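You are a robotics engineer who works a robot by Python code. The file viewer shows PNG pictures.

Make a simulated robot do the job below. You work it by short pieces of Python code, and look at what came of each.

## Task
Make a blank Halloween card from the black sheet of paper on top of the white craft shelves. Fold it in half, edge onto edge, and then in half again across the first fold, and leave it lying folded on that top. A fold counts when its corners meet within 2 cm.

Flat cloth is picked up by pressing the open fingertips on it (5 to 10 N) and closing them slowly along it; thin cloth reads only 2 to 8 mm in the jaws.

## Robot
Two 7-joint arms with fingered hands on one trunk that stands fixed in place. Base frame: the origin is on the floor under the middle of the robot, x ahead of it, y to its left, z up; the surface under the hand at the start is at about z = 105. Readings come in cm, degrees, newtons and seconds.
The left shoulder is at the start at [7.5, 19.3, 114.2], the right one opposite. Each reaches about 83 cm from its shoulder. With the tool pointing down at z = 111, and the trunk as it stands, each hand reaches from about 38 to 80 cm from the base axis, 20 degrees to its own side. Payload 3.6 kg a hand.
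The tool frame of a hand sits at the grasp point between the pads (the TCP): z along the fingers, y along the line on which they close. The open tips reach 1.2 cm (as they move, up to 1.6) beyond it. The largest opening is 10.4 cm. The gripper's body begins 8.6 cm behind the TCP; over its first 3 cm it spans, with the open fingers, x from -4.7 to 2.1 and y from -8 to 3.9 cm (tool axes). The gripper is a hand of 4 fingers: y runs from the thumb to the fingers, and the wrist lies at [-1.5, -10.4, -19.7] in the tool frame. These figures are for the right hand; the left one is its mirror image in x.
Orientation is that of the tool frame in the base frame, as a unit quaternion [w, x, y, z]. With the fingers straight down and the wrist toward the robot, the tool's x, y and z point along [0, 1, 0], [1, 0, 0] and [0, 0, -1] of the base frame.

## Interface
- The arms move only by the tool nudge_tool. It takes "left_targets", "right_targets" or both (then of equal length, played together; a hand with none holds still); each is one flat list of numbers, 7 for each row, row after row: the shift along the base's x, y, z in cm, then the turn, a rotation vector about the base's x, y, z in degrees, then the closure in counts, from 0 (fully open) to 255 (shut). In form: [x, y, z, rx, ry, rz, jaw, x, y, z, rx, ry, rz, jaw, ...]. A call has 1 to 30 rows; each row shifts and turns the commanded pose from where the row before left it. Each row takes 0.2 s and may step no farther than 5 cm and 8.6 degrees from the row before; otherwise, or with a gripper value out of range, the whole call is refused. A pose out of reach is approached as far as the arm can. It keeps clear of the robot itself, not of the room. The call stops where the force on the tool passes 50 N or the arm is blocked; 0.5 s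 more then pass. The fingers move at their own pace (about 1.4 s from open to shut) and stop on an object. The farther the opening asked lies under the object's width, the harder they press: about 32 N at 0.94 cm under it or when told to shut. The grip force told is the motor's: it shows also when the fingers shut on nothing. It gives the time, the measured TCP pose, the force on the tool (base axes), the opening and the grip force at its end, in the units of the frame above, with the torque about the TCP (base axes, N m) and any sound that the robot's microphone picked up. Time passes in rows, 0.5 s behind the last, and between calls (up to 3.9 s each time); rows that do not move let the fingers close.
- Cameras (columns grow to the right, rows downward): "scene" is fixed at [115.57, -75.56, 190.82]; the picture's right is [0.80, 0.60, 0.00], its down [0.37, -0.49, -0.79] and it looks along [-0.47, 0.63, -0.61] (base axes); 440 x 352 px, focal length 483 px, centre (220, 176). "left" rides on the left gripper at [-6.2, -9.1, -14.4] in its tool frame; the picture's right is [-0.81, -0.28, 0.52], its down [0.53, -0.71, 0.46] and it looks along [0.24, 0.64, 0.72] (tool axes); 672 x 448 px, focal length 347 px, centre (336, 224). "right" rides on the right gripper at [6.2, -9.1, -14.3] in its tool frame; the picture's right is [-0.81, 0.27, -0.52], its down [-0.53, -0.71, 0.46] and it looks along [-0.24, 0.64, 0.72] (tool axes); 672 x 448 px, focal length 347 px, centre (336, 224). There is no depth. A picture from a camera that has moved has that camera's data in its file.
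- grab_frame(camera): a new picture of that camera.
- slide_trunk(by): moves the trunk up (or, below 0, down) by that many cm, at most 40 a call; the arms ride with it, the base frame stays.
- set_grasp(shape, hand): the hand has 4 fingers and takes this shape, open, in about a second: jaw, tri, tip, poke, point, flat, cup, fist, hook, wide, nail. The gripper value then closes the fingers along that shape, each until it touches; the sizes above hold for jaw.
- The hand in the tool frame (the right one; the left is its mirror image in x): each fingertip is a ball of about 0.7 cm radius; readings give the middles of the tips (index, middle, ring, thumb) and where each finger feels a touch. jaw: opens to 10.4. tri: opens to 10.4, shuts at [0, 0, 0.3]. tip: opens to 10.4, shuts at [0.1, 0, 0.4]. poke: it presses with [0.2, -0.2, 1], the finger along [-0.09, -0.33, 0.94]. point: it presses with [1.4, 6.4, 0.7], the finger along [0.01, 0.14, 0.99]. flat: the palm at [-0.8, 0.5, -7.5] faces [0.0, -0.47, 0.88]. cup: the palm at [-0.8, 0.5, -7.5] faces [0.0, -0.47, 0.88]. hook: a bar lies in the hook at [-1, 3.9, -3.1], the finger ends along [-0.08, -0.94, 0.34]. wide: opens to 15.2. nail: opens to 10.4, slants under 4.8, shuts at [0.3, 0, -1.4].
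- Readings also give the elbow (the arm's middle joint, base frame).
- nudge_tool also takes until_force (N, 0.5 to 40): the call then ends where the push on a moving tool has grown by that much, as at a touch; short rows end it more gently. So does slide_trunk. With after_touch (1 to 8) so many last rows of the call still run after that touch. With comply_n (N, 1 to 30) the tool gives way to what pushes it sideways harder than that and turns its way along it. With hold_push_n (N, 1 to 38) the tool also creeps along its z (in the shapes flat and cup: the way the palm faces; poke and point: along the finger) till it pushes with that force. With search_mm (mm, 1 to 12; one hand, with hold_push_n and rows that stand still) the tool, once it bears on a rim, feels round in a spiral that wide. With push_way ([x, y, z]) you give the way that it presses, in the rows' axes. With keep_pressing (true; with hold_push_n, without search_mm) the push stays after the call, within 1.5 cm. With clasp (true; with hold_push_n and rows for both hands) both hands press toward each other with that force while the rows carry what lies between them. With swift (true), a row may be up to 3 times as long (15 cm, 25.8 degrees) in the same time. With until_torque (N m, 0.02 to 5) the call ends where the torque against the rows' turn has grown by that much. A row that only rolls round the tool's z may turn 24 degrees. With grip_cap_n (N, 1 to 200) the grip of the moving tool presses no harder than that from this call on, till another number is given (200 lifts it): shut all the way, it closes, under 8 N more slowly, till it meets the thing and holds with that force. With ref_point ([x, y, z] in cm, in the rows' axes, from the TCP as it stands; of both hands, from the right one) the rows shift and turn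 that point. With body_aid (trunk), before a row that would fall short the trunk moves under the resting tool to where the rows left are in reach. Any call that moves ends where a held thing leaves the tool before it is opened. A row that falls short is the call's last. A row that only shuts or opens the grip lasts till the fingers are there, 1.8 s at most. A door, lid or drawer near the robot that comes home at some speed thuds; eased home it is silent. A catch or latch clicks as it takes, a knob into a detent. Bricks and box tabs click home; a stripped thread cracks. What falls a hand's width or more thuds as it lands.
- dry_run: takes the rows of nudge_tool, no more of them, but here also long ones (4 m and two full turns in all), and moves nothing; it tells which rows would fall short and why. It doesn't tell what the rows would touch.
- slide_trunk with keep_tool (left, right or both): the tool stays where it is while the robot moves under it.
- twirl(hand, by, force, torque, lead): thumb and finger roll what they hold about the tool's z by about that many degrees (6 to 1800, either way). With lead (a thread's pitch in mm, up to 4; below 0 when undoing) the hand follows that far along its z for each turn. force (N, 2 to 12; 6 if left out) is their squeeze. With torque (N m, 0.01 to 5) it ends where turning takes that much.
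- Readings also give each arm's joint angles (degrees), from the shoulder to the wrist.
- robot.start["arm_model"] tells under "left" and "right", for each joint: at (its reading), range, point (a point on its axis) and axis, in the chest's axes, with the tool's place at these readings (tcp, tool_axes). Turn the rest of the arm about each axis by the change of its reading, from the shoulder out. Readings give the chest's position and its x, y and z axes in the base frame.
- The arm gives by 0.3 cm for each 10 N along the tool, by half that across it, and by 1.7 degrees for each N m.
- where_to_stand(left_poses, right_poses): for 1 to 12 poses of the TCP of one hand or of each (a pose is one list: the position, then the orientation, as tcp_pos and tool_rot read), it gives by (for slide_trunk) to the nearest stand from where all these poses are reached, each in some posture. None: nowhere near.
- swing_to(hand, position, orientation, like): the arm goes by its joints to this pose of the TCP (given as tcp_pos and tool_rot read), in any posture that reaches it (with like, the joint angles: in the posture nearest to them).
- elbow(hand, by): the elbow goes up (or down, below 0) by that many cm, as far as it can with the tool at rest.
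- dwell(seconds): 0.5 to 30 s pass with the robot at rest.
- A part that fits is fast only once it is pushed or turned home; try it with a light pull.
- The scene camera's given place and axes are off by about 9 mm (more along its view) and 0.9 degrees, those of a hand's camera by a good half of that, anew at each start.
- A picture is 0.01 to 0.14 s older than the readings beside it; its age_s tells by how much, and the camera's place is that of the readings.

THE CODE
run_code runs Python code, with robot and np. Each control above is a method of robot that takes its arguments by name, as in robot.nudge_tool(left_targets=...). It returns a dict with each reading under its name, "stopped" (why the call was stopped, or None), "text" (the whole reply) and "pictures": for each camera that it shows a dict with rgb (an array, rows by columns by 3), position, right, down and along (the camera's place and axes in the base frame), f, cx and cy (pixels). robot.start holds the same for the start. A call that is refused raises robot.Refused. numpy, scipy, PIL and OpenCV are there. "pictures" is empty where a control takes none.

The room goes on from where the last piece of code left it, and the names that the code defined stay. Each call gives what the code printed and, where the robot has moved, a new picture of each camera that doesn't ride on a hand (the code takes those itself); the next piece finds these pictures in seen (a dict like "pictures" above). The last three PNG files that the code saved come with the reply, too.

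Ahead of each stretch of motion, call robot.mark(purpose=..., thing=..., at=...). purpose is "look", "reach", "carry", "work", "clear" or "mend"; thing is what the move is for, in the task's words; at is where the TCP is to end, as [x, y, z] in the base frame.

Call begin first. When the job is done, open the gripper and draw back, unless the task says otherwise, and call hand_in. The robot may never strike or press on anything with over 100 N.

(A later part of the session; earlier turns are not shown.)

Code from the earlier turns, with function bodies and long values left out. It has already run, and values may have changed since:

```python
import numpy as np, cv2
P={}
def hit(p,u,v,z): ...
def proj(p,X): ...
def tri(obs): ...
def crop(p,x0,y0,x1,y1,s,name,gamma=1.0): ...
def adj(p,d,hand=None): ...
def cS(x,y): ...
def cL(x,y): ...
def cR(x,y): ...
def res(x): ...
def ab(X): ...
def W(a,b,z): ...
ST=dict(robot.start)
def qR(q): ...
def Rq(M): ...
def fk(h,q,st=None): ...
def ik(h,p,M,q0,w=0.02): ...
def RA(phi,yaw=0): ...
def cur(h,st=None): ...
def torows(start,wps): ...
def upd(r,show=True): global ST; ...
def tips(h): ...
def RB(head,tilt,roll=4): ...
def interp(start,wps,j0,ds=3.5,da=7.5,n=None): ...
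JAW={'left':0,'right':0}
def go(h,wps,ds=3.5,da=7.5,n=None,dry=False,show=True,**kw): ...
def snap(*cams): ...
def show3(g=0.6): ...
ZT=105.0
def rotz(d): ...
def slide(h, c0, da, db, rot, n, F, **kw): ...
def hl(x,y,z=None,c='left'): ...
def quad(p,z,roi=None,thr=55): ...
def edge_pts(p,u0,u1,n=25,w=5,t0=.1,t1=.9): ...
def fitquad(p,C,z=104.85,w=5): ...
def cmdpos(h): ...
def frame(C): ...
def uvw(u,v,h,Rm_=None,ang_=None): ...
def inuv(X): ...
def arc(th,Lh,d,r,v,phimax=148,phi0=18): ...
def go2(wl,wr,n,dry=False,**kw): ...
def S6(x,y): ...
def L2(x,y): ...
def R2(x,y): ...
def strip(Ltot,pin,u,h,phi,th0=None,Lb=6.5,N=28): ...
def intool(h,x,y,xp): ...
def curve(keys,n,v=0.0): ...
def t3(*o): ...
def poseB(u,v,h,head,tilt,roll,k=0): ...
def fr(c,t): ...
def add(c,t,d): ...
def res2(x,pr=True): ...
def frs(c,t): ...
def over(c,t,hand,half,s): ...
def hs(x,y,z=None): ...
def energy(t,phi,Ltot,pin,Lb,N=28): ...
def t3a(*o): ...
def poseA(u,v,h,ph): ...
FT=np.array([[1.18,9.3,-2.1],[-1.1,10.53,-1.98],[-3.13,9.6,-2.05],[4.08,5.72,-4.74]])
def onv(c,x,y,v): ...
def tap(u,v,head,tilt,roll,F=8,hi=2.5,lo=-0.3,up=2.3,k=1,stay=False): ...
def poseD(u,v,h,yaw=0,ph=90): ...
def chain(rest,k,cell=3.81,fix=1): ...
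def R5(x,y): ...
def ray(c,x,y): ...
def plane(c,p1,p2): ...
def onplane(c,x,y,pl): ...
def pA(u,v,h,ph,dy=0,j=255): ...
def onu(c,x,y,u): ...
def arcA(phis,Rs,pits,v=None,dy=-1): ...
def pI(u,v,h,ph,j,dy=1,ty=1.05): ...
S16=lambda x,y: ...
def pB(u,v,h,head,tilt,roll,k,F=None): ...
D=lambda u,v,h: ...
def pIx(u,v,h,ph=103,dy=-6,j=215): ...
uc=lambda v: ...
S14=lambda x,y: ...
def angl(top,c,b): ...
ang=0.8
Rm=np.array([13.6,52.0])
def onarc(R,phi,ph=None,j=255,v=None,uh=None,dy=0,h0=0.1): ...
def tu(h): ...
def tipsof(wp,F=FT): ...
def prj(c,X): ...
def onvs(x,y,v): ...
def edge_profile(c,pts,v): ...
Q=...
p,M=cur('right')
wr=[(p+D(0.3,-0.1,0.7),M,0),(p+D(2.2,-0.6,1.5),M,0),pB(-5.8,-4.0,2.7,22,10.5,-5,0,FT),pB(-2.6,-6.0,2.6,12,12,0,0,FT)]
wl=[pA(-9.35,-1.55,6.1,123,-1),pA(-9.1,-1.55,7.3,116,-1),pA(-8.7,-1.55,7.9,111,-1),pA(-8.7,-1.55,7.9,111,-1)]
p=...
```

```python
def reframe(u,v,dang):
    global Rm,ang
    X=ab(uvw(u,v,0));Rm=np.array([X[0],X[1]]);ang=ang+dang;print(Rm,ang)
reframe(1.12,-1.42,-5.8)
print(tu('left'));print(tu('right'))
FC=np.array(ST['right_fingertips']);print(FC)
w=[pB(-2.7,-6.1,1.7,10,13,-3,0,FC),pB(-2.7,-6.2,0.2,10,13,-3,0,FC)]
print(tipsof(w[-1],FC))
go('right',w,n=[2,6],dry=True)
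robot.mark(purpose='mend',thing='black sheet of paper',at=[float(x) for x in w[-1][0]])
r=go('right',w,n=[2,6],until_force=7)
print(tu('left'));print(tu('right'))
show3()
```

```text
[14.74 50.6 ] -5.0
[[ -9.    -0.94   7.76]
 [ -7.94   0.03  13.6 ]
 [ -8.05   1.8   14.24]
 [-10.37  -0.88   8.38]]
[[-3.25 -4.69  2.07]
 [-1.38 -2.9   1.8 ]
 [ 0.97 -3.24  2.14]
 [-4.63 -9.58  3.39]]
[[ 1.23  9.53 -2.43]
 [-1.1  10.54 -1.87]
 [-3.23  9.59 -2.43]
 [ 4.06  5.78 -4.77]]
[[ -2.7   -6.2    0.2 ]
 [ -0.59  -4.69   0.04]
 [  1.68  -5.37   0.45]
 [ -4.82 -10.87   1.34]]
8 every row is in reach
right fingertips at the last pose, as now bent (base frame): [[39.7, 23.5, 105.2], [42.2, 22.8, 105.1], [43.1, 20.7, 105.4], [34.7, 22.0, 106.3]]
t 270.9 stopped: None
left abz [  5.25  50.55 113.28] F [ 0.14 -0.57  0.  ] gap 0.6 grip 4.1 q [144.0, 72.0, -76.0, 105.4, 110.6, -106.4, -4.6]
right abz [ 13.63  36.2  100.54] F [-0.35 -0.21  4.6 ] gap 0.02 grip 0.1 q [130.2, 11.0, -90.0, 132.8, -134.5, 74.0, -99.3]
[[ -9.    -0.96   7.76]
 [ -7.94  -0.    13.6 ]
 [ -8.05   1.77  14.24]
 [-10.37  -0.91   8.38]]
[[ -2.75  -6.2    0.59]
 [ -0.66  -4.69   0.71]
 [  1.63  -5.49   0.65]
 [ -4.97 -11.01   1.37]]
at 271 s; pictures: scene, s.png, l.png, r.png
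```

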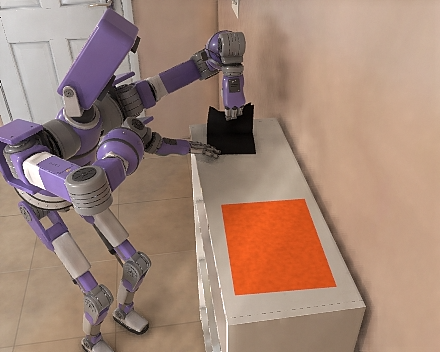

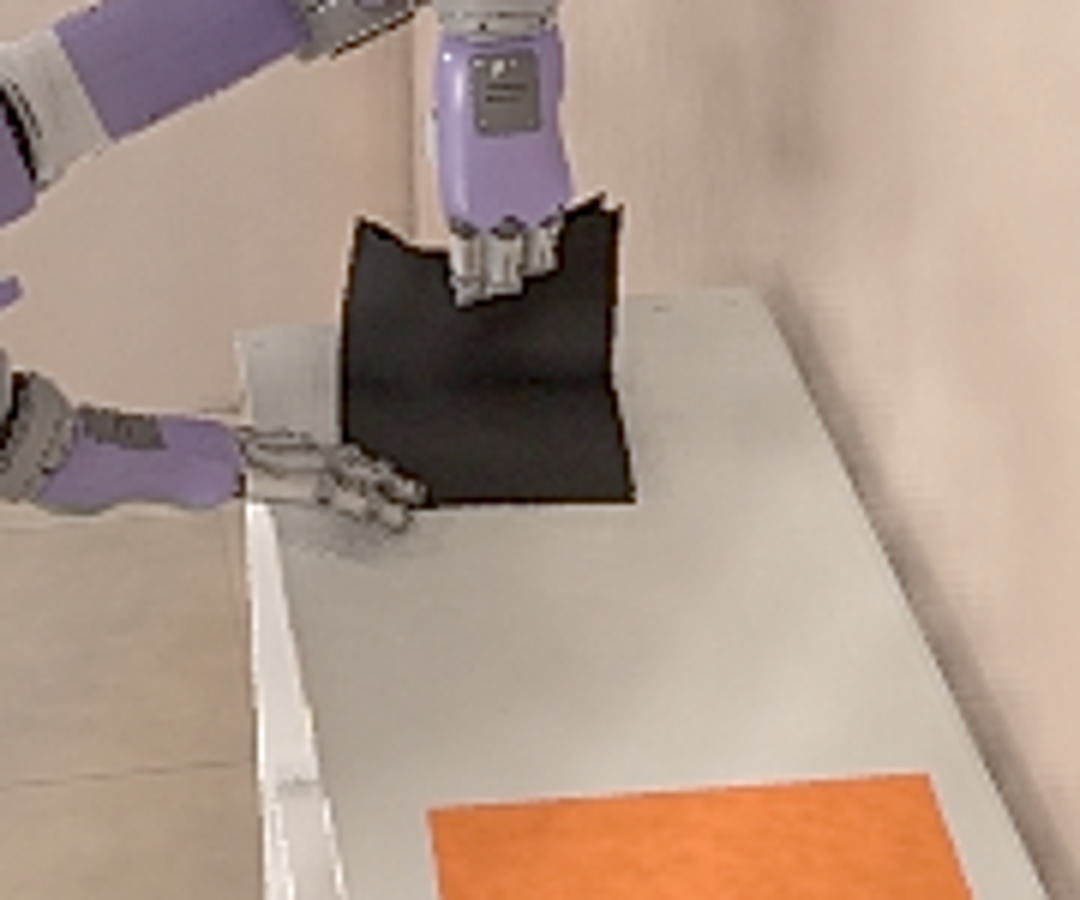

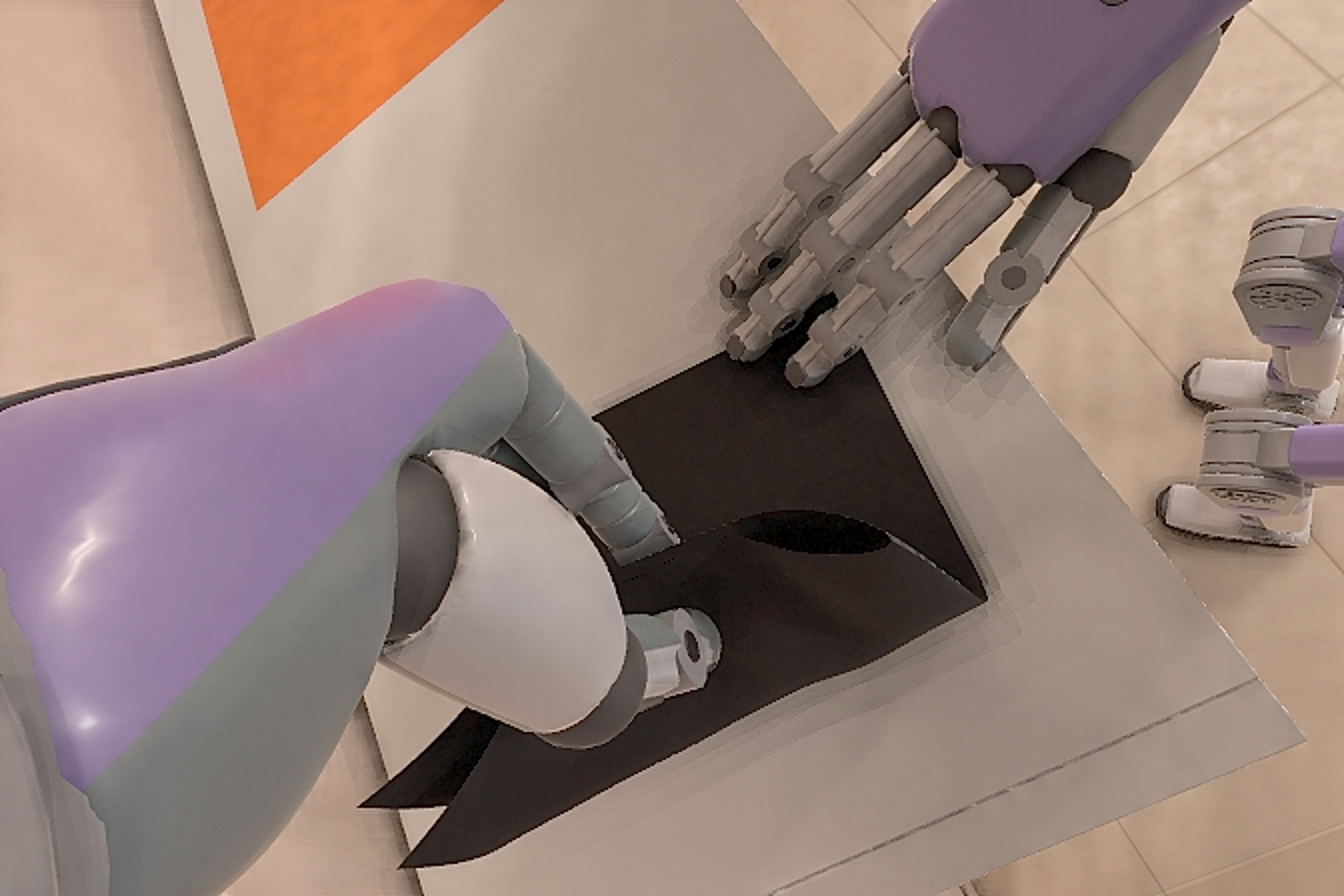

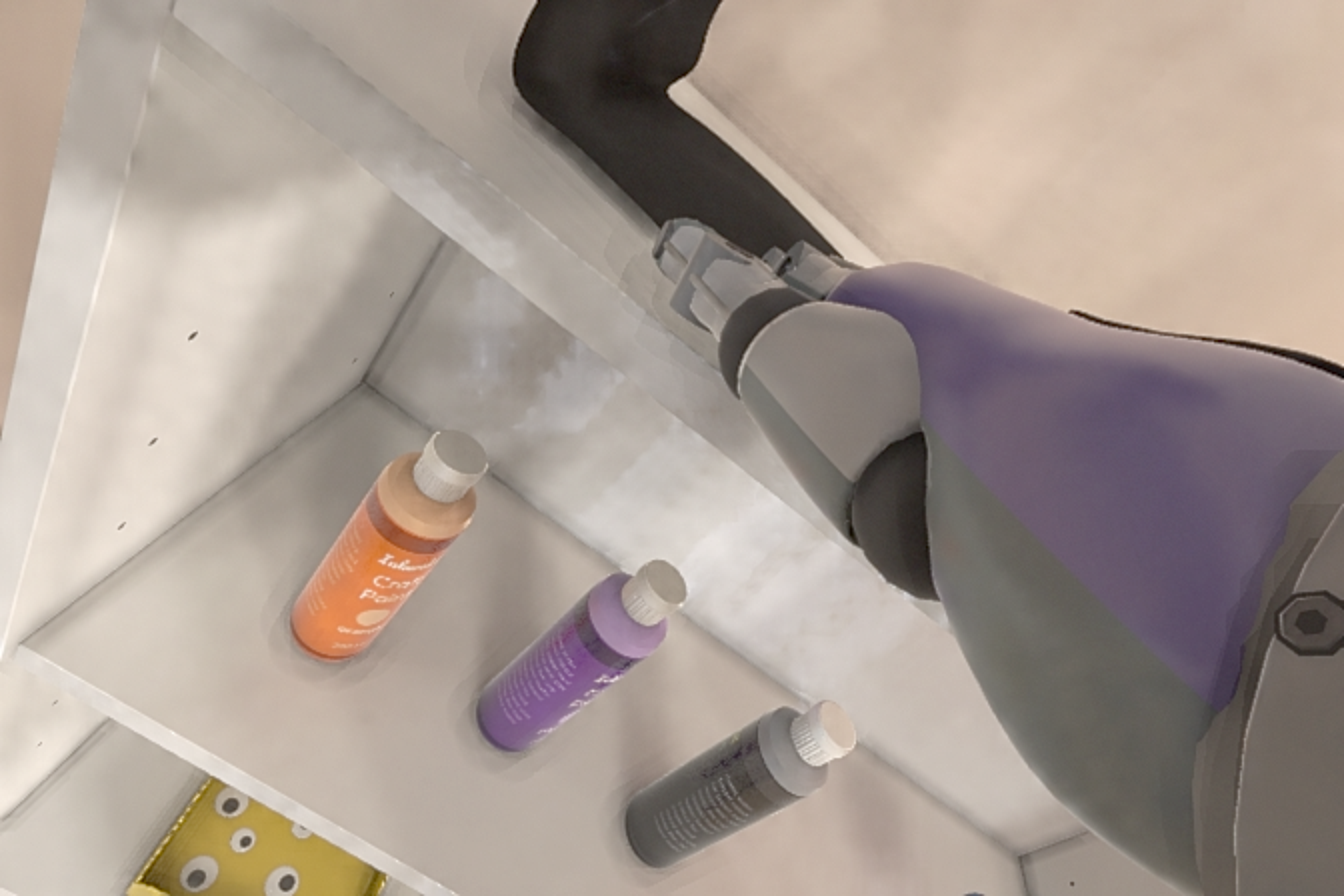

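```python
def hL(x,y,h): return np.round(inuv(hit(P['left'],x/2,y/2,ZT+h)),2)
def hS(x,y,h): return np.round(inuv(hit(P['scene'],150+x/6,70+y/6,ZT+h)),2)
print('near edge',[hL(*p) for p in [(861,350,0.0),(925,475,0.0),(975,575,0.0)]])
print('right edge',[hL(*p) for p in [(724,354,0.1),(594,417,0.1)]])
print('far right',hS(636,503,0.0),hS(430,505,0.0))
print('far crease',t3(R2(667,92),S6(612,385)))
print('nose',t3(L2(988,599),R2(517,85)))
print('flap near corner',t3(L2(892,536),S6(359,220)))
print('flap far corners',t3(L2(359,807),S6(622,206)),t3(L2(400,868),S6(604,194)))
print([np.round(onv('right',*p,7.2),2) for p in [(835,255),(750,170),(690,115),(667,92),(690,72),(705,45),(722,0)]])
```

```text
near edge [array([-2.85, -7.87,  0.  ]), array([-7.89, -7.73,  0.  ]), array([-11.48,  -7.59,   0.  ])]
right edge [array([-0.33, -3.32,  0.1 ]), array([0.11, 2.72, 0.1 ])]
far right [0.13 6.88 0.  ] [-0.46 -3.72  0.  ]
far crease (array([-10.98,   6.92,   0.45]), [array([-0.4,  3.6]), array([-0. , -0.9])])
nose (array([-12.03,  -7.49,   0.6 ]), [array([-3.4, -3.1]), array([-4.1, -3.2])])
flap near corner (array([-10.29,  -6.6 ,  11.29]), [array([ 2.8, -1.2]), array([ 0.3, -0. ])])
flap far corners (array([-10.86,   7.13,  11.33]), [array([ 2.7, -1.9]), array([ 0.2, -0.3])]) (array([-12.41,   6.39,  11.24]), [array([ 3.4, -2.7]), array([ 0.3, -0.4])])
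[array([-0.32,  7.2 ,  0.47]), array([-6.01,  7.2 ,  0.65]), array([-9.74,  7.2 ,  0.61]), array([-11.19,   7.2 ,   0.66]), array([-10.86,   7.2 ,   1.96]), array([-11. ,   7.2,   3.2]), array([-11.49,   7.2 ,   4.95])]
at 271 s; pictures: none, as the robot has not moved
```

```python
reframe(-0.15,-0.5,-2.2)
p,M=cur('right')
robot.mark(purpose='mend',thing='black sheet of paper',at=[float(x) for x in p])
r=upd(robot.nudge_tool(right_targets=[0,0,0,0,0,0,0]*4,hold_push_n=15,push_way=[0,0,-1],keep_pressing=True))
TIPA=np.array([-0.09,-0.13,0.29])
print(tu('left'),tu('right'))
wps=[pA(-8.7,-1.1,7.3,121,2),pA(-7.7,-1.4,6.1,133,1),pA(-6.7,-1.5,4.3,145,0)]
go('left',wps+[pA(-6.6,-1.5,1.3,146,0)],n=[2,2,3,4],dry=True)
robot.mark(purpose='mend',thing='black sheet of paper',at=[float(x) for x in wps[-1][0]])
r=go('left',wps,n=[2,2,3],until_force=6)
print(tu('left'));print(tu('right'))
show3()
```

```text
[14.55 50.11] -7.2
t 272.5 stopped: None
left abz [  5.24  50.52 113.29] F [-0.14 -0.14  0.3 ] gap 0.6 grip 3.8 q [144.0, 72.0, -76.0, 105.4, 110.6, -106.4, -4.6]
right abz [ 13.69  36.33 100.19] F [-0.64  2.19 11.4 ] gap 9.6 grip 0.0 q [129.3, 11.0, -90.8, 133.4, -137.5, 74.2, -98.3]
[[ -8.84  -0.83   7.77]
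 [ -7.81   0.17  13.61]
 [ -7.99   1.93  14.25]
 [-10.21  -0.83   8.39]] [[ -2.26  -5.65   0.57]
 [ -0.19  -4.15   0.66]
 [  2.05  -4.84   0.6 ]
 [ -4.32 -10.68   1.13]]
11 every row is in reach
left fingertips at the last pose, as now bent (base frame): [[40.7, 28.9, 105.6], [44.1, 26.1, 109.7], [45.7, 26.8, 110.2], [40.4, 29.6, 106.9]]
t 275.2 stopped: None
left abz [  8.15  49.21 109.33] F [ 0.   -0.28  0.4 ] gap 0.6 grip 4.0 q [150.8, 49.9, -103.1, 99.0, 109.3, -115.7, -4.6]
right abz [ 13.65  36.29 100.46] F [-0.42  3.54 15.5 ] gap 9.6 grip 0.0 q [129.0, 11.1, -91.0, 133.7, -138.7, 74.3, -97.9]
[[-6.17 -1.83  3.66]
 [-1.91 -0.97  7.81]
 [-1.5   0.8   8.32]
 [-6.94 -1.65  4.93]]
[[ -2.31  -5.93   0.71]
 [ -0.27  -4.38   0.79]
 [  2.01  -4.98   0.91]
 [ -4.36 -10.81   1.45]]
at 275 s; pictures: scene, s.png, l.png, r.png
```

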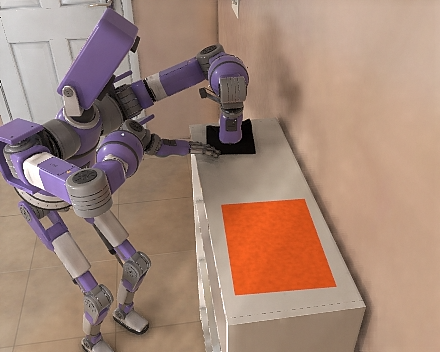

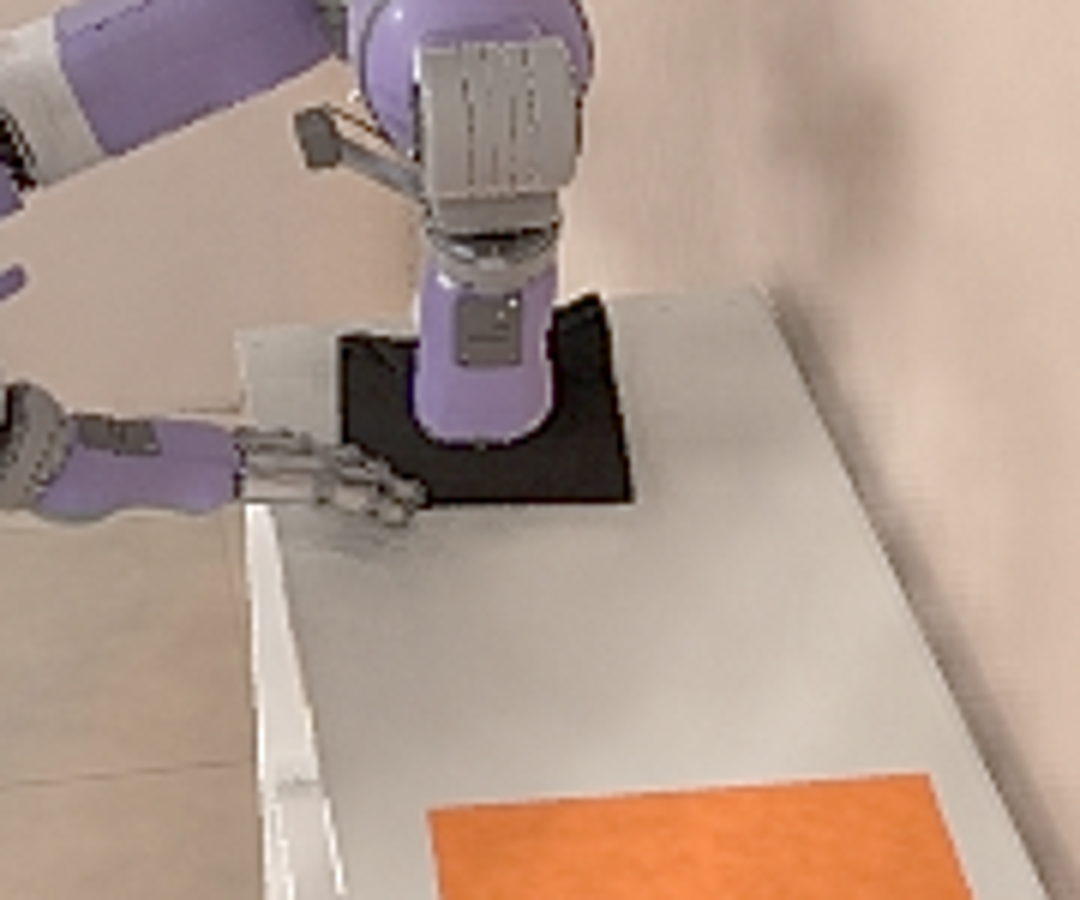

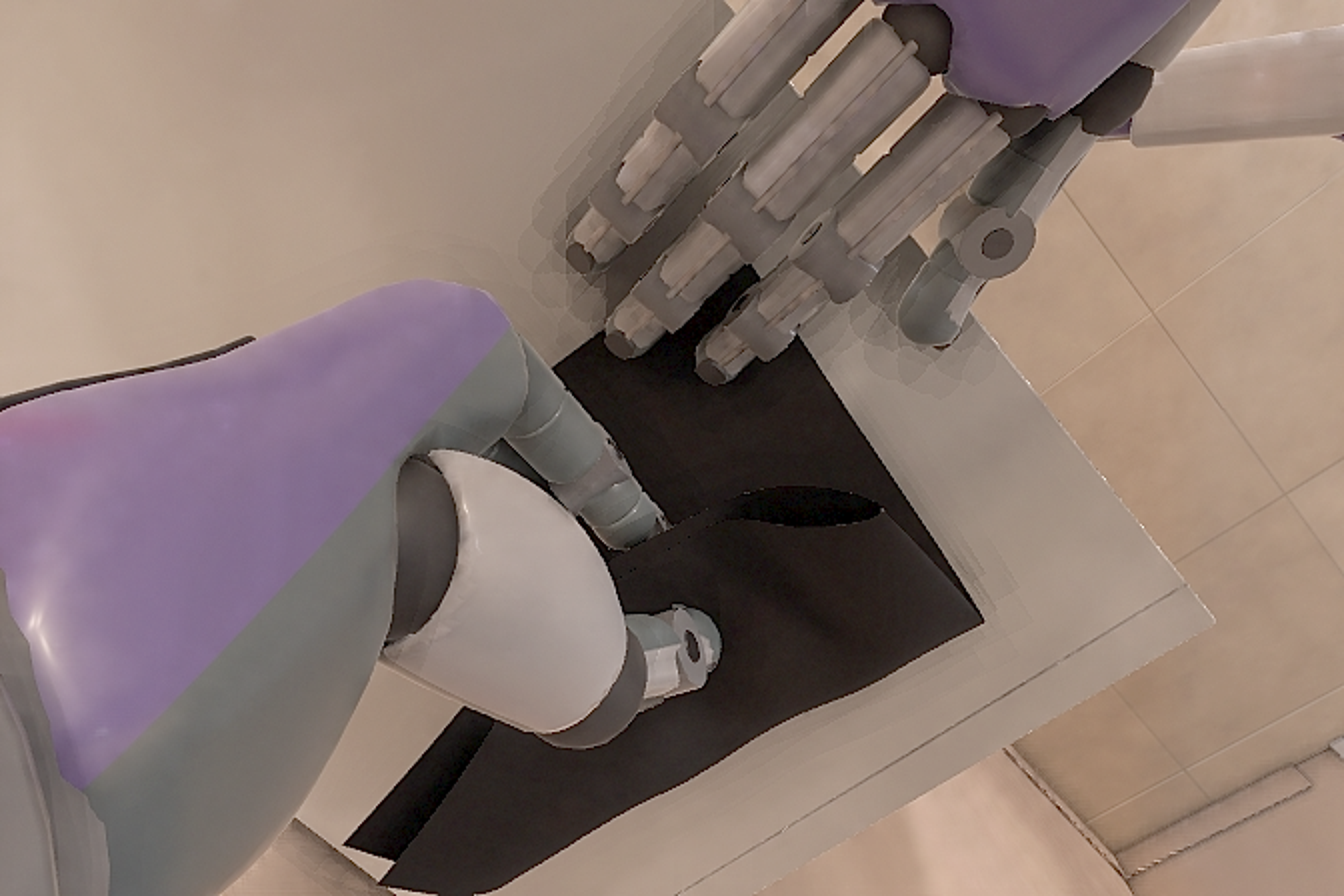

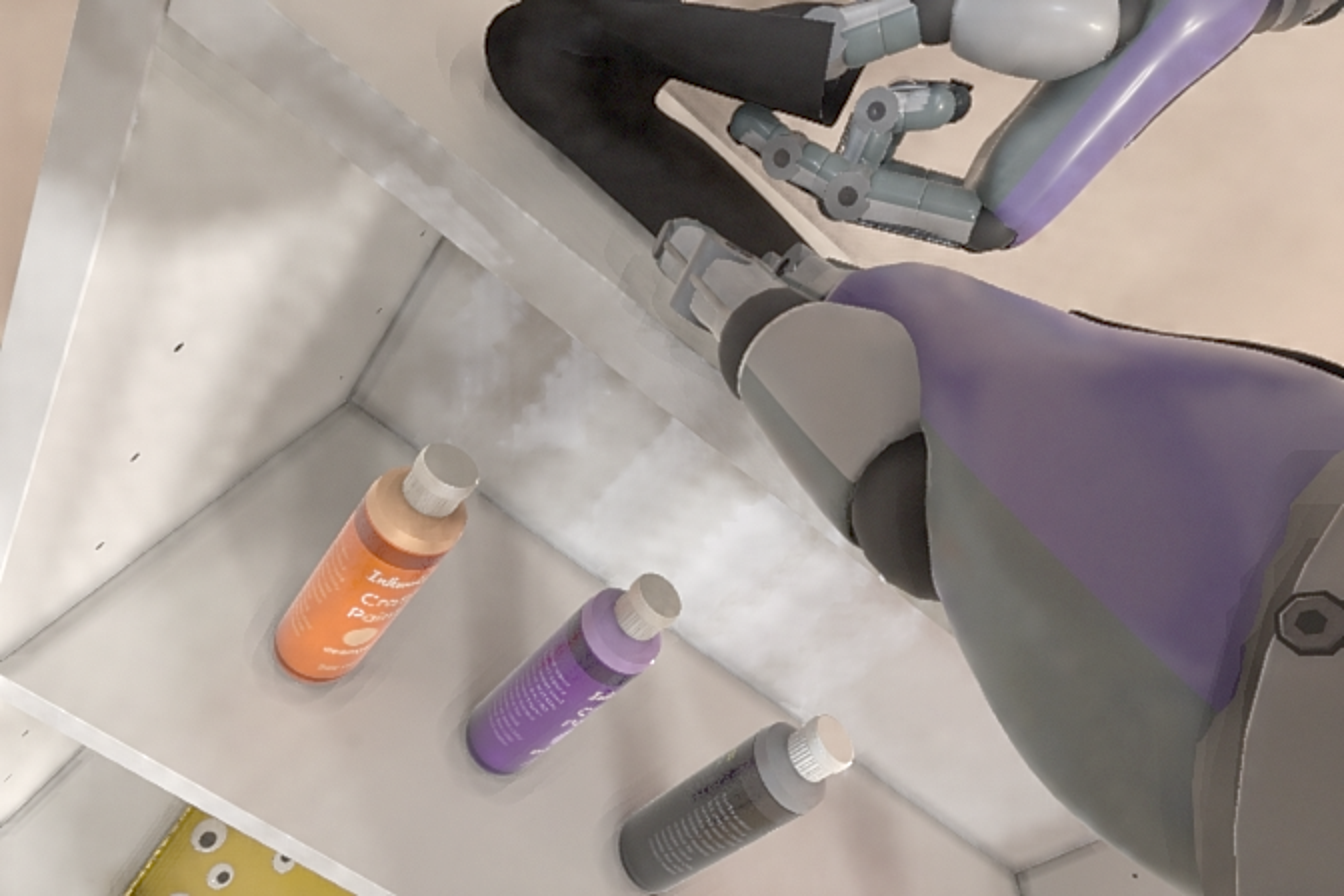

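```python
print('near corner',t3(L2(885,509),R2(833,22)))
print('nose near',t3(L2(984,620),R2(487,45)))
print('far inner',t3(L2(344,846),S6(600,296)),'far outer',t3(L2(378,883),S6(590,294)))
print('near prof',[np.round(onv('right',*p,-7.45),2) for p in [(655,222),(570,155),(515,110),(492,75),(486,40),(497,14),(520,2),(680,2),(833,22)]])
print('far prof',[np.round(onv('right',*p,7.4),2) for p in [(800,240),(730,165),(670,118),(655,98),(667,80),(700,88),(750,103)]])
print('V bottom',onv('right',820,120,-1.6),onv('right',830,125,-1.6))
print('base edge',hL(553,368,0.1),hL(606,329,0.1),hS(634,502,0),'near edge',hL(800,337,0),hL(900,485,0))
print('nose sil',[hL(x,y,2.0) for x,y in [(984,620),(880,678),(780,725),(700,780),(600,830),(490,893)]])
crop(P['right'],230,0,450,130,6,'r.png',0.4)
```

```text
near corner (array([-5.46, -7.12,  7.15]), [array([0.5, 0.5]), array([0.2, 0.6])])
nose near (array([-12.85,  -7.38,   1.17]), [array([-4.2, -4.3]), array([-2.4, -6.4])])
far inner (array([-4.83,  5.55,  9.41]), [array([-0.8,  2.4]), array([-0.1,  0.2])]) far outer (array([-5.66,  5.23,  9.38]), [array([ 2. , -6.7]), array([ 0.3, -0.7])])
near prof [array([-5.94, -7.45,  0.52]), array([-9.  , -7.45,  0.29]), array([-10.98,  -7.45,   0.18]), array([-12.02,  -7.45,   0.48]), array([-12.62,  -7.45,   1.1 ]), array([-12.69,  -7.45,   1.82]), array([-12.3 ,  -7.45,   2.46]), array([-8.78, -7.45,  5.13]), array([-5.45, -7.45,  7.14])]
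far prof [array([-2.08,  7.4 ,  0.54]), array([-6.91,  7.4 ,  0.86]), array([-10.46,   7.4 ,   0.57]), array([-11.56,   7.4 ,   0.76]), array([-11.57,   7.4 ,   1.7 ]), array([-10.14,   7.4 ,   2.43]), array([-7.93,  7.4 ,  3.42])]
V bottom [-4.5  -1.6   5.19] [-4.14 -1.6   5.29]
base edge [ 0.09 -1.22  0.1 ] [ 0.1  -3.17  0.1 ] [-0.1   7.29  0.  ] near edge [-3.23 -7.5   0.  ] [-8.66 -7.56  0.  ]
nose sil [array([-12.6 ,  -7.46,   2.  ]), array([-12.75,  -4.03,   2.  ]), array([-12.62,  -0.62,   2.  ]), array([-13.08,   2.71,   2.  ]), array([-13.06,   6.78,   2.  ]), array([-13.33,  11.95,   2.  ])]
at 275 s; pictures: r.png
```

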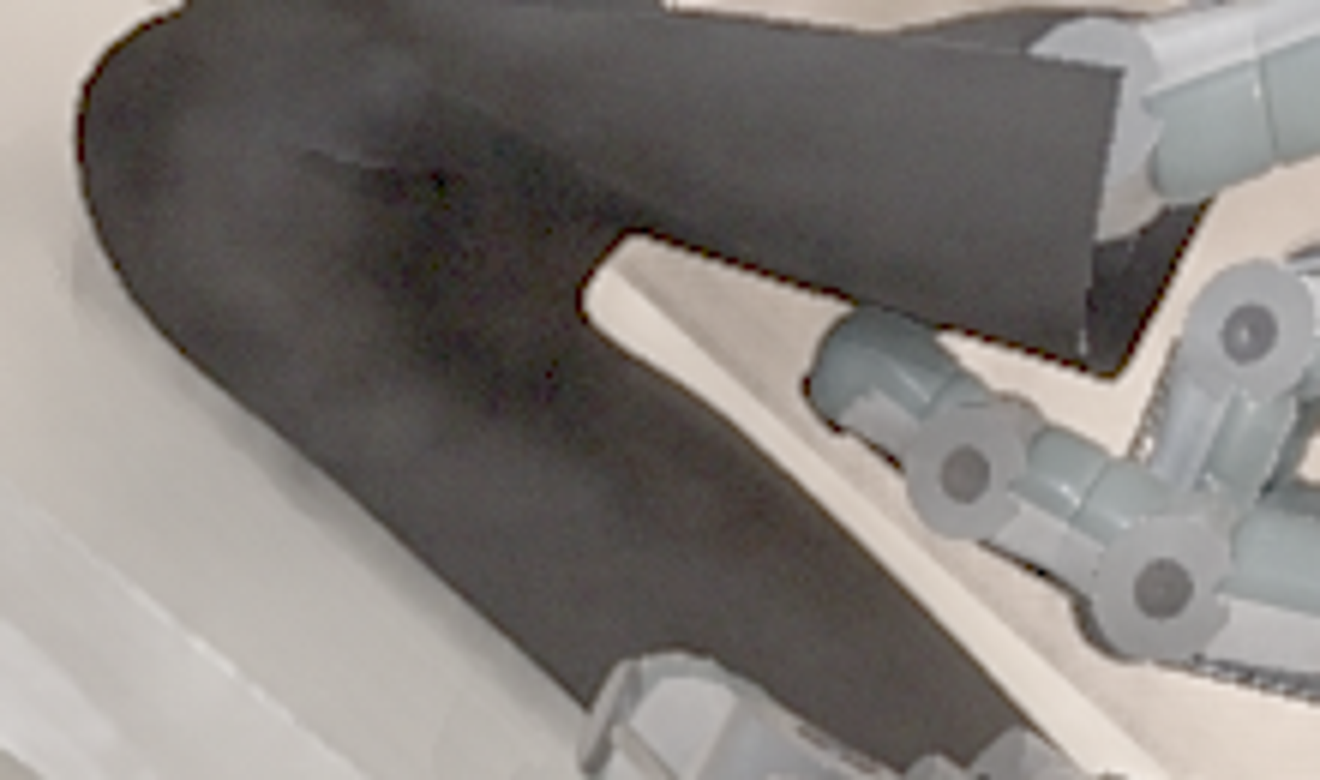

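```python
wps=[pA(-6.5,-1.5,2.6,146,0),pA(-6.6,-1.5,0.9,146,0)]
robot.mark(purpose='mend',thing='black sheet of paper',at=[float(x) for x in wps[-1][0]])
r=go('left',wps,n=[3,6],until_force=4)
print(tu('left'));print(tu('right'))
show3()
```

```text
t 277.6 stopped: stopped in row 9 (left hand): the force on the tool changed by as much as was asked; the commanded pose now lies on the row's line, as far along as the tool got
left abz [  8.24  49.57 106.58] F [ 0.35 -0.21  1.2 ] gap 0.61 grip 4.3 q [147.4, 50.5, -103.6, 100.4, 106.6, -113.1, -4.0]
right abz [ 13.63  36.26 100.48] F [ 0.49  2.05 16.2 ] gap 9.6 grip 0.1 q [129.0, 11.1, -91.0, 133.7, -138.6, 74.3, -97.9]
[[-6.12 -1.46  0.91]
 [-1.81 -0.51  4.95]
 [-1.45  1.16  5.56]
 [-7.   -1.28  2.28]]
[[ -2.26  -5.93   0.69]
 [ -0.28  -4.45   0.67]
 [  2.01  -5.01   0.93]
 [ -4.36 -10.83   1.47]]
at 278 s; pictures: scene, s.png, l.png, r.png
```

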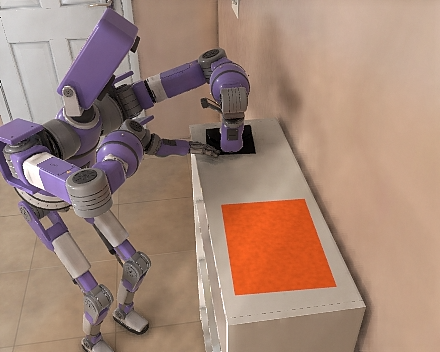

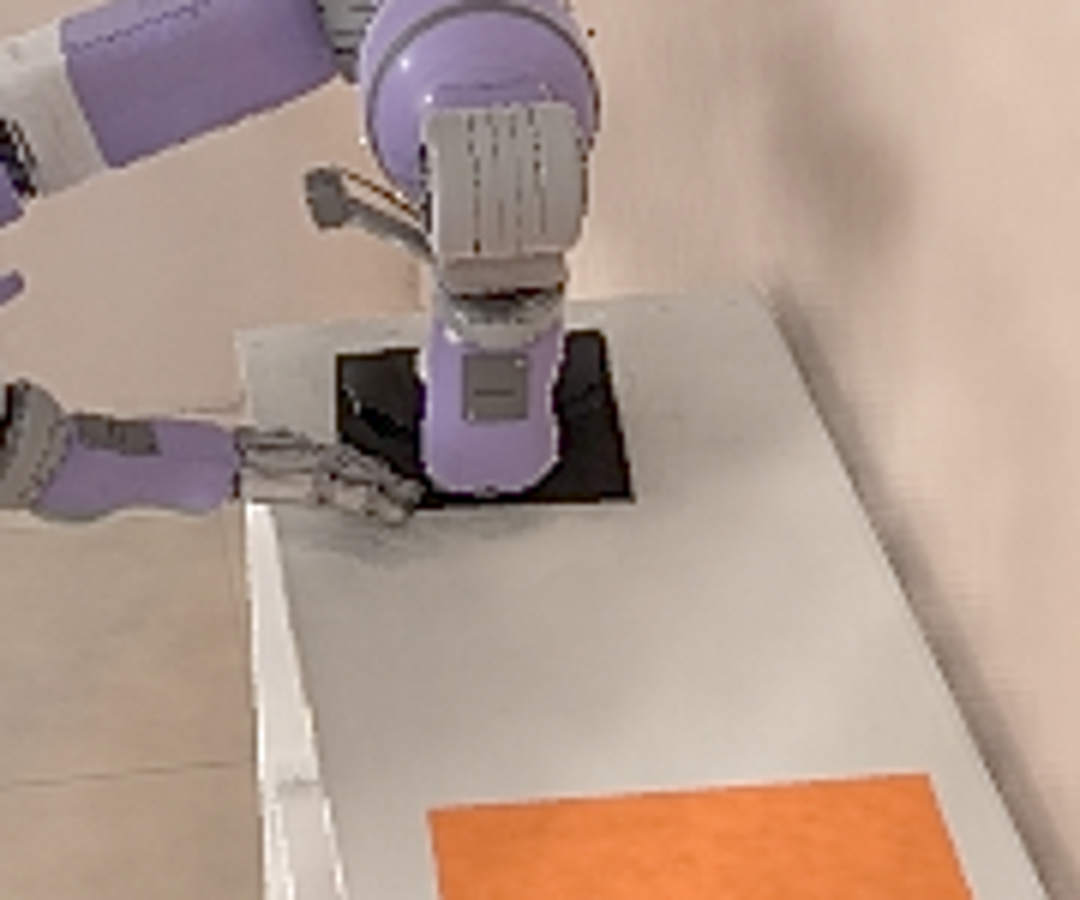

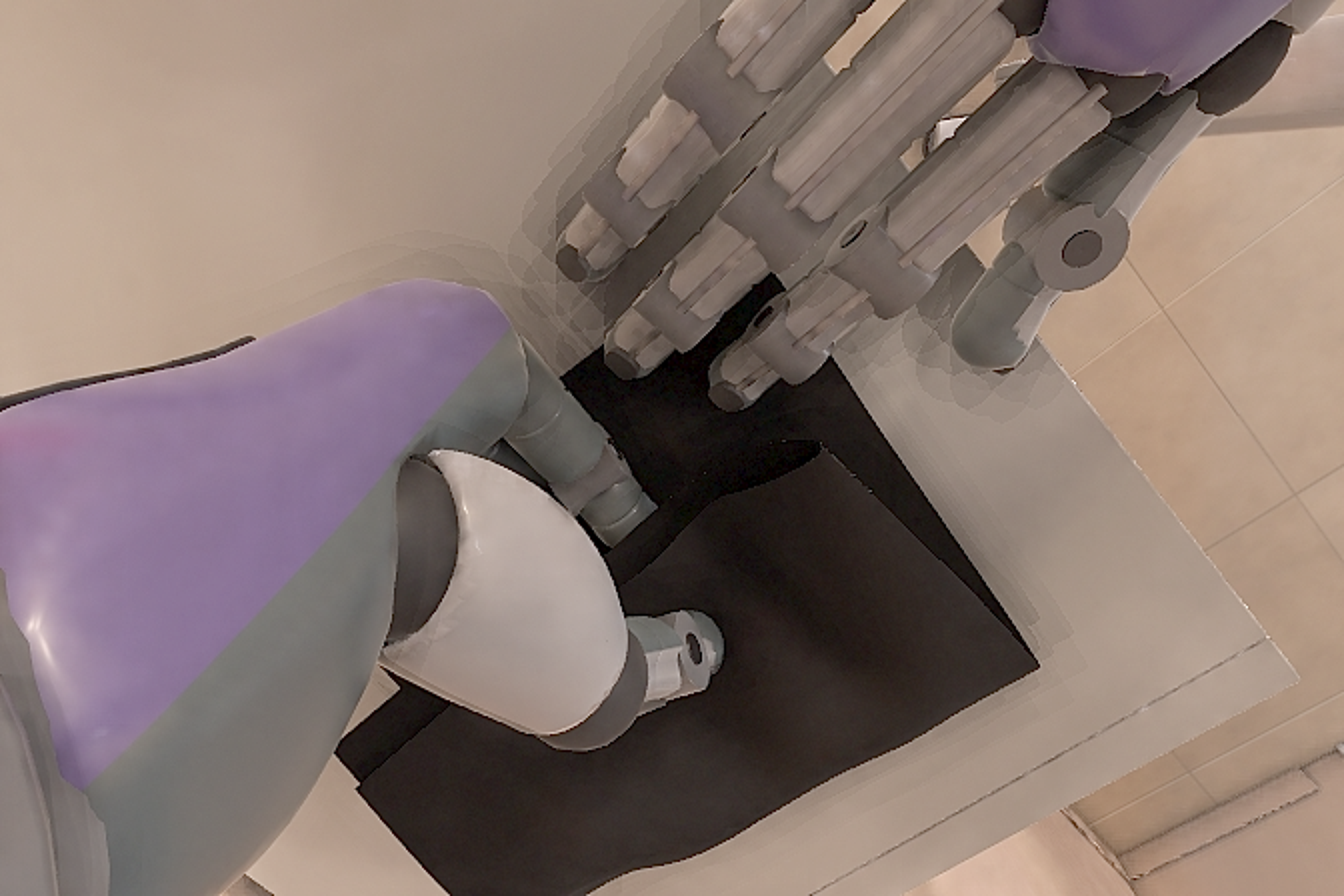

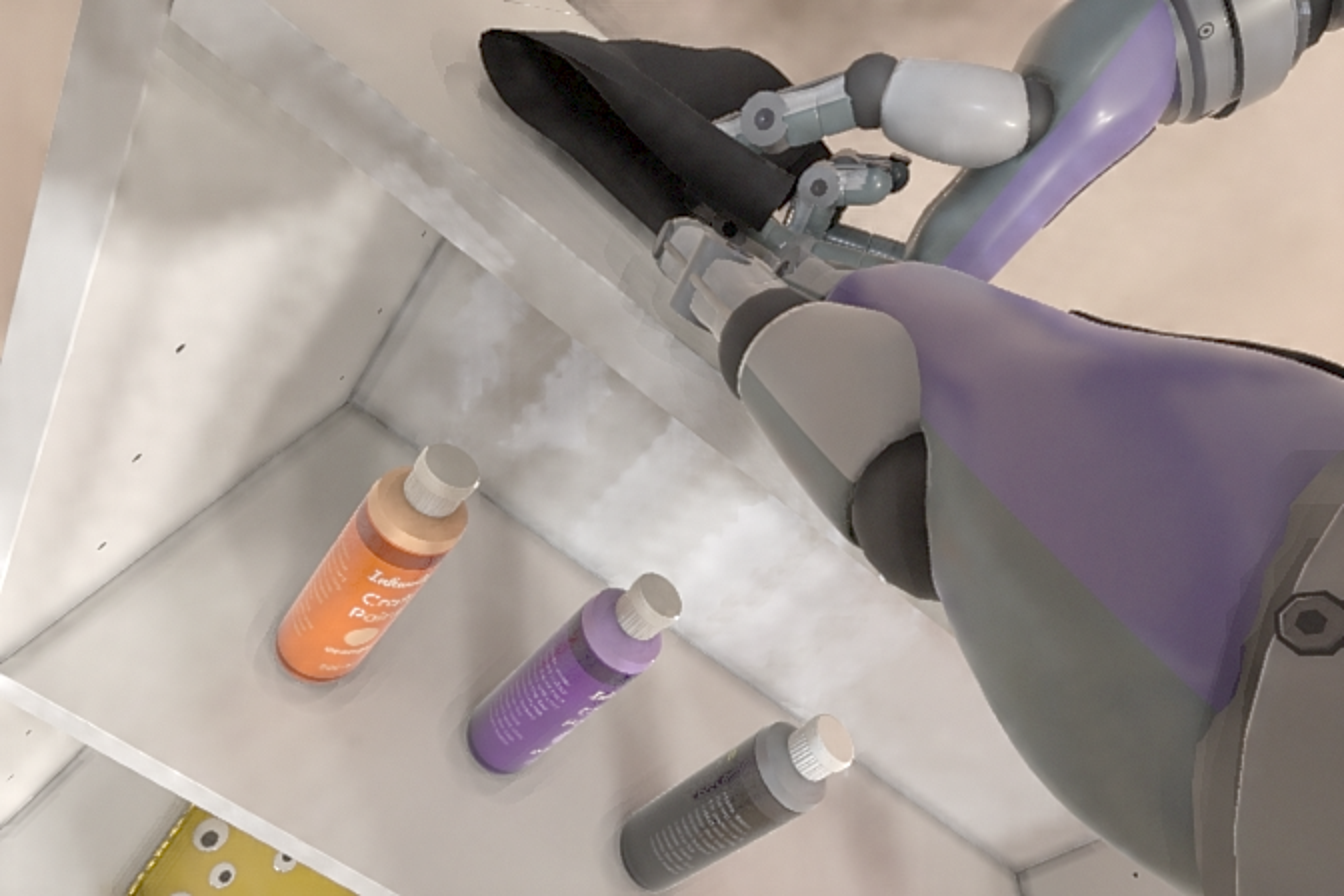

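```python
print('near corner',t3(L2(821,444),R2(796,178)))
print('nose near',t3(L2(1040,665),R2(481,38)))
print('far inner',t3(L2(335,748),R2(831,153)),'far outer',t3(L2(356,788),R2(822,141)))
print('near prof',[np.round(onv('right',*p,-7.45),2) for p in [(655,228),(570,155),(515,112),(490,78),(480,48),(488,31),(520,32),(570,54),(680,105),(796,178)]])
print('nose sil',[hL(x,y,1.8) for x,y in [(1040,665),(940,725),(840,772),(760,820),(700,855),(640,868),(590,893)]])
print('far top',[np.round(onv('right',*p,6.5),2) for p in [(605,40),(680,46),(745,50),(780,70),(800,100)]])
print('base edge',hL(562,378,0.1),hL(604,346,0.1),hS(635,502,0),'near edge',hL(832,357,0),hL(930,510,0))
for tl,ro in [(12,-3),(12,0),(12,3),(14,0)]:
    wp=pB(-12.0,2.0,0.9,0,tl,ro,1,FC);print(tl,ro,tipsof(wp,FC).tolist())
go('right',[pB(-4,-9,3.5,6,13,-2,0,FC),pB(-12.0,-5.0,4.5,2,13,0,1,FC),pB(-12.0,2.0,3.5,0,13,0,1,FC),pB(-12.0,2.0,0.9,0,13,0,1,FC)],dry=True)
crop(P['right'],230,0,450,130,6,'r.png',0.4)
```

```text
near corner (array([-3.66, -6.53,  3.89]), [array([1. , 1.4]), array([0.5, 1.1])])
nose near (array([-12.71,  -7.77,   1.19]), [array([-1.1, -1.3]), array([-0.5, -1.5])])
far inner (array([-3.62,  6.62,  4.28]), [array([0.6, 1.3]), array([0.3, 0.7])]) far outer (array([-4.45,  6.75,  4.45]), [array([-1.3, -2.7]), array([-0.6, -1.5])])
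near prof [array([-5.86, -7.45,  0.41]), array([-9.03, -7.45,  0.32]), array([-10.98,  -7.45,   0.16]), array([-12.06,  -7.45,   0.41]), array([-12.7 ,  -7.45,   0.84]), array([-12.72,  -7.45,   1.34]), array([-11.95,  -7.45,   1.91]), array([-10.5 ,  -7.45,   2.38]), array([-7.31, -7.45,  3.35]), array([-3.69, -7.45,  4.01])]
nose sil [array([-12.26,  -7.77,   1.8 ]), array([-12.59,  -4.88,   1.8 ]), array([-12.57,  -1.95,   1.8 ]), array([-12.86,   0.78,   1.8 ]), array([-13.07,   2.95,   1.8 ]), array([-12.58,   4.73,   1.8 ]), array([-12.62,   6.62,   1.8 ])]
far top [array([-14.65,   6.5 ,   1.29]), array([-11.75,   6.5 ,   3.25]), array([-9.37,  6.5 ,  4.91]), array([-7.66,  6.5 ,  5.29]), array([-6.19,  6.5 ,  4.98])]
base edge [ 0.03 -1.95  0.1 ] [ 0.06 -3.29  0.1 ] [-0.1   7.34  0.  ] near edge [-3.3  -7.63  0.  ] [-8.12 -7.6   0.  ]
12 -3 [[-14.34, 0.87, 1.04], [-12.0, 2.0, 0.9], [-9.89, 0.93, 1.29], [-17.23, -3.37, 2.1]]
12 0 [[-14.33, 0.87, 1.16], [-12.0, 2.0, 0.9], [-9.87, 0.93, 1.18], [-17.16, -3.37, 2.38]]
12 3 [[-14.31, 0.87, 1.28], [-12.0, 2.0, 0.9], [-9.86, 0.93, 1.06], [-17.08, -3.37, 2.64]]
14 0 [[-14.33, 0.88, 1.2], [-12.0, 2.0, 0.9], [-9.87, 0.94, 1.21], [-17.16, -3.32, 2.56]]
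10 right hand would fall short: row 5, 6 (row 5: the arm would meet the other arm; short by 2.7 cm and 1.0 degrees; the last pose is in reach with the trunk moved by 5.0 cm; with body_aid the robot looks for a place from which the rows are in reach)
right fingertips at the last pose, as now bent (base frame): [[37.8, 37.1, 104.8], [40.1, 36.0, 104.5], [40.6, 33.7, 104.8], [32.6, 36.8, 106.2]]
at 278 s; pictures: scene, r.png
```

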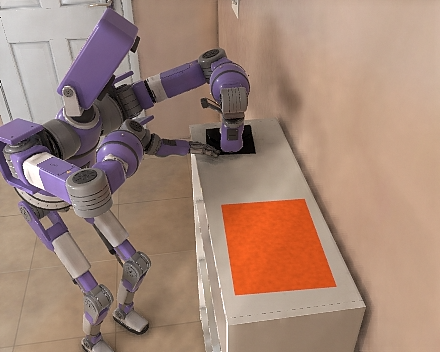

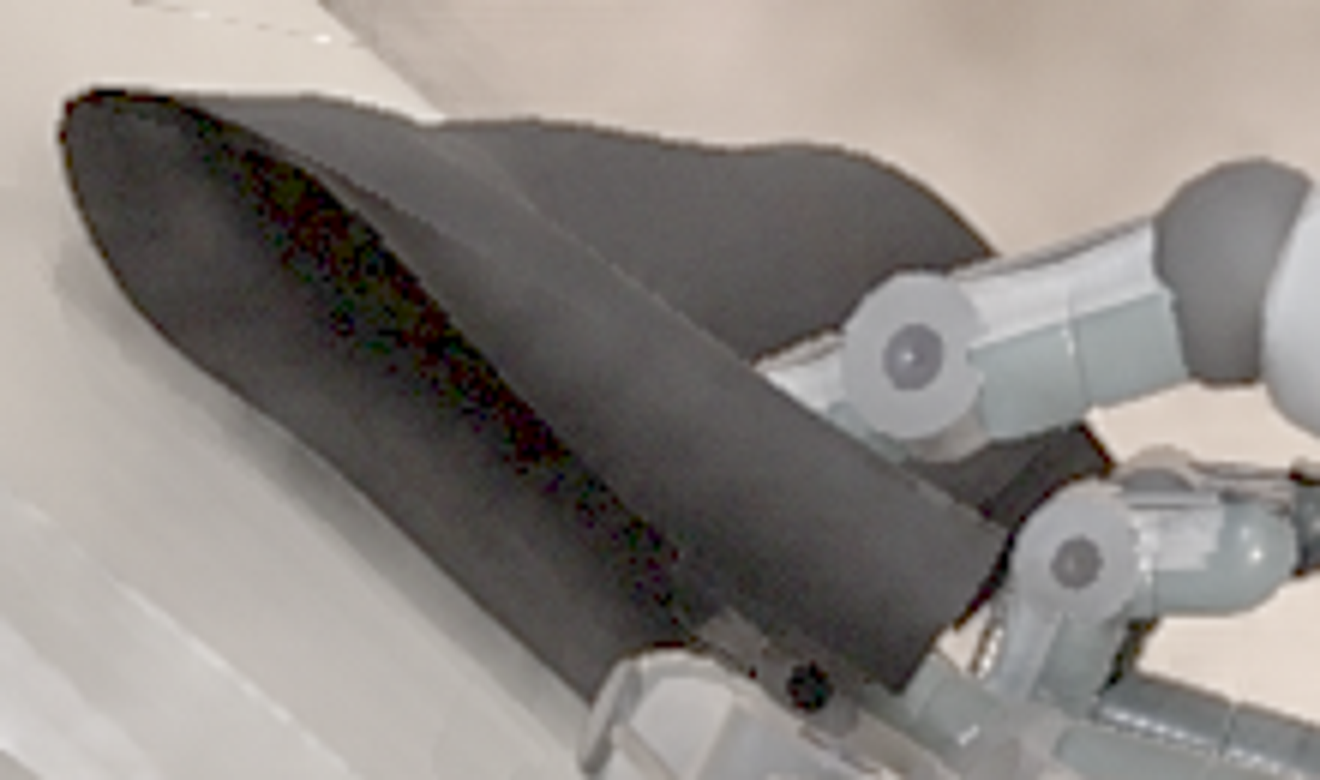

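```python
FU=np.array([[1.2,9.55,-2.4],[-1.08,10.55,-1.92],[-3.23,9.6,-2.4],[4.06,5.75,-4.75]])
p,M=cur('right')
for vb,hd,tl in [(-9,4,13),(-10,6,13),(-8.5,2,12)]:
    w=[(p+D(0,-0.8,1.3),M,0),pB(-3.5,vb,3.2,10,tl,-2,1,FU),pB(-9,vb,3.6,hd+2,tl,0,1,FU),pB(-12.6,vb+1.5,4.0,hd,tl,0,1,FU),pB(-12.6,-2,4.4,1,tl,0,1,FU),pB(-12.2,3.0,4.4,0,tl,0,1,FU),pB(-12.4,3.0,1.2,0,tl,0,1,FU)]
    go('right',w,n=[1,2,2,2,2,2,3],dry=True)
```

```text
14 right hand would fall short: row 3, 4, 5, 6, 7 (row 3: the arm would meet the robot's body; short by 1.3 cm and 1.0 degrees; the last pose is in reach with the trunk moved by 5.0 cm; with body_aid the robot looks for a place from which the rows are in reach)
right fingertips at the last pose, as now bent (base frame): [[38.4, 38.0, 105.0], [40.6, 36.9, 104.7], [41.2, 34.6, 105.0], [33.2, 37.7, 106.4]]
14 right hand would fall short: row 3, 4, 5, 6, 7 (row 3: the arm would meet the robot's body; short by 2.2 cm and 1.0 degrees; the last pose is in reach with the trunk moved by 5.0 cm; with body_aid the robot looks for a place from which the rows are in reach)
right fingertips at the last pose, as now bent (base frame): [[38.3, 38.1, 105.0], [40.6, 36.9, 104.7], [41.1, 34.7, 105.0], [33.2, 37.7, 106.4]]
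14 right hand would fall short: row 3, 4, 5, 6, 7 (row 3: the arm would meet the robot's body; short by 1.0 cm and 1.0 degrees; the last pose is in reach with the trunk moved by 5.0 cm; with body_aid the robot looks for a place from which the rows are in reach)
right fingertips at the last pose, as now bent (base frame): [[38.4, 38.0, 105.0], [40.6, 36.9, 104.7], [41.1, 34.6, 105.0], [33.2, 37.6, 106.3]]
at 278 s; pictures: scene
```

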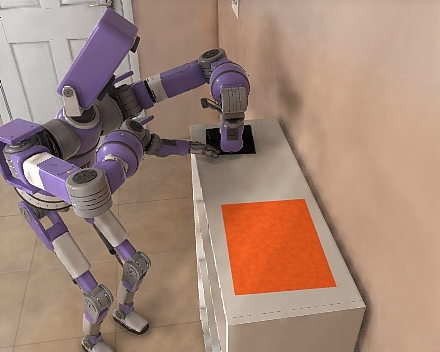

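```python
def dry(h,wps,n):
    st=cur(h);pl=interp(st,wps,JAW[h],3.5,7.5,n);rows=torows(st,pl)
    return robot.dry_run(**{h+'_targets':rows})['text'].split('\n')[0][:170]
p,M=cur('right')
for hd,vb,tl in [(22,-8.7,13),(28,-8.7,13),(22,-7,13),(22,-8.7,18)]:
    w=[(p+D(0,-0.8,1.3),M,0),pB(-3.0,vb,3.2,hd-3,tl,-2,1,FU),pB(-8.5,vb,3.8,hd,tl,0,1,FU),pB(-12.6,-6.0,4.0,hd-4,tl,0,1,FU),pB(-13.0,-1.5,4.4,9,tl,0,1,FU),pB(-12.2,3.0,4.4,1,13,0,1,FU),pB(-12.4,3.0,1.2,1,13,0,1,FU)]
    print(hd,vb,tl,dry('right',w,[1,3,2,2,3,3,3]))
```

```text
22 -8.7 13 right hand would fall short: row 9, 10, 11, 12, 13, 14, 15, 16, 17 (row 9: the arm would meet the other arm; short by 0.8 cm and 1.0 degrees; the last pose is in reach wi
28 -8.7 13 right hand would fall short: row 10, 11, 12, 13, 14, 15, 16, 17 (row 10: the arm would meet the other arm; short by 0.7 cm and 2.0 degrees; the last pose is in reach with
22 -7 13 right hand would fall short: row 9, 10, 11, 12, 13, 14, 15, 16, 17 (row 9: the arm would meet the other arm; short by 0.8 cm and 2.0 degrees; the last pose is in reach wi
22 -8.7 18 right hand would fall short: row 10, 11, 12, 13, 14, 15, 16, 17 (row 10: the arm would meet the other arm; short by 1.4 cm and 2.0 degrees; the last pose is in reach with
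at 278 s; pictures: scene
```

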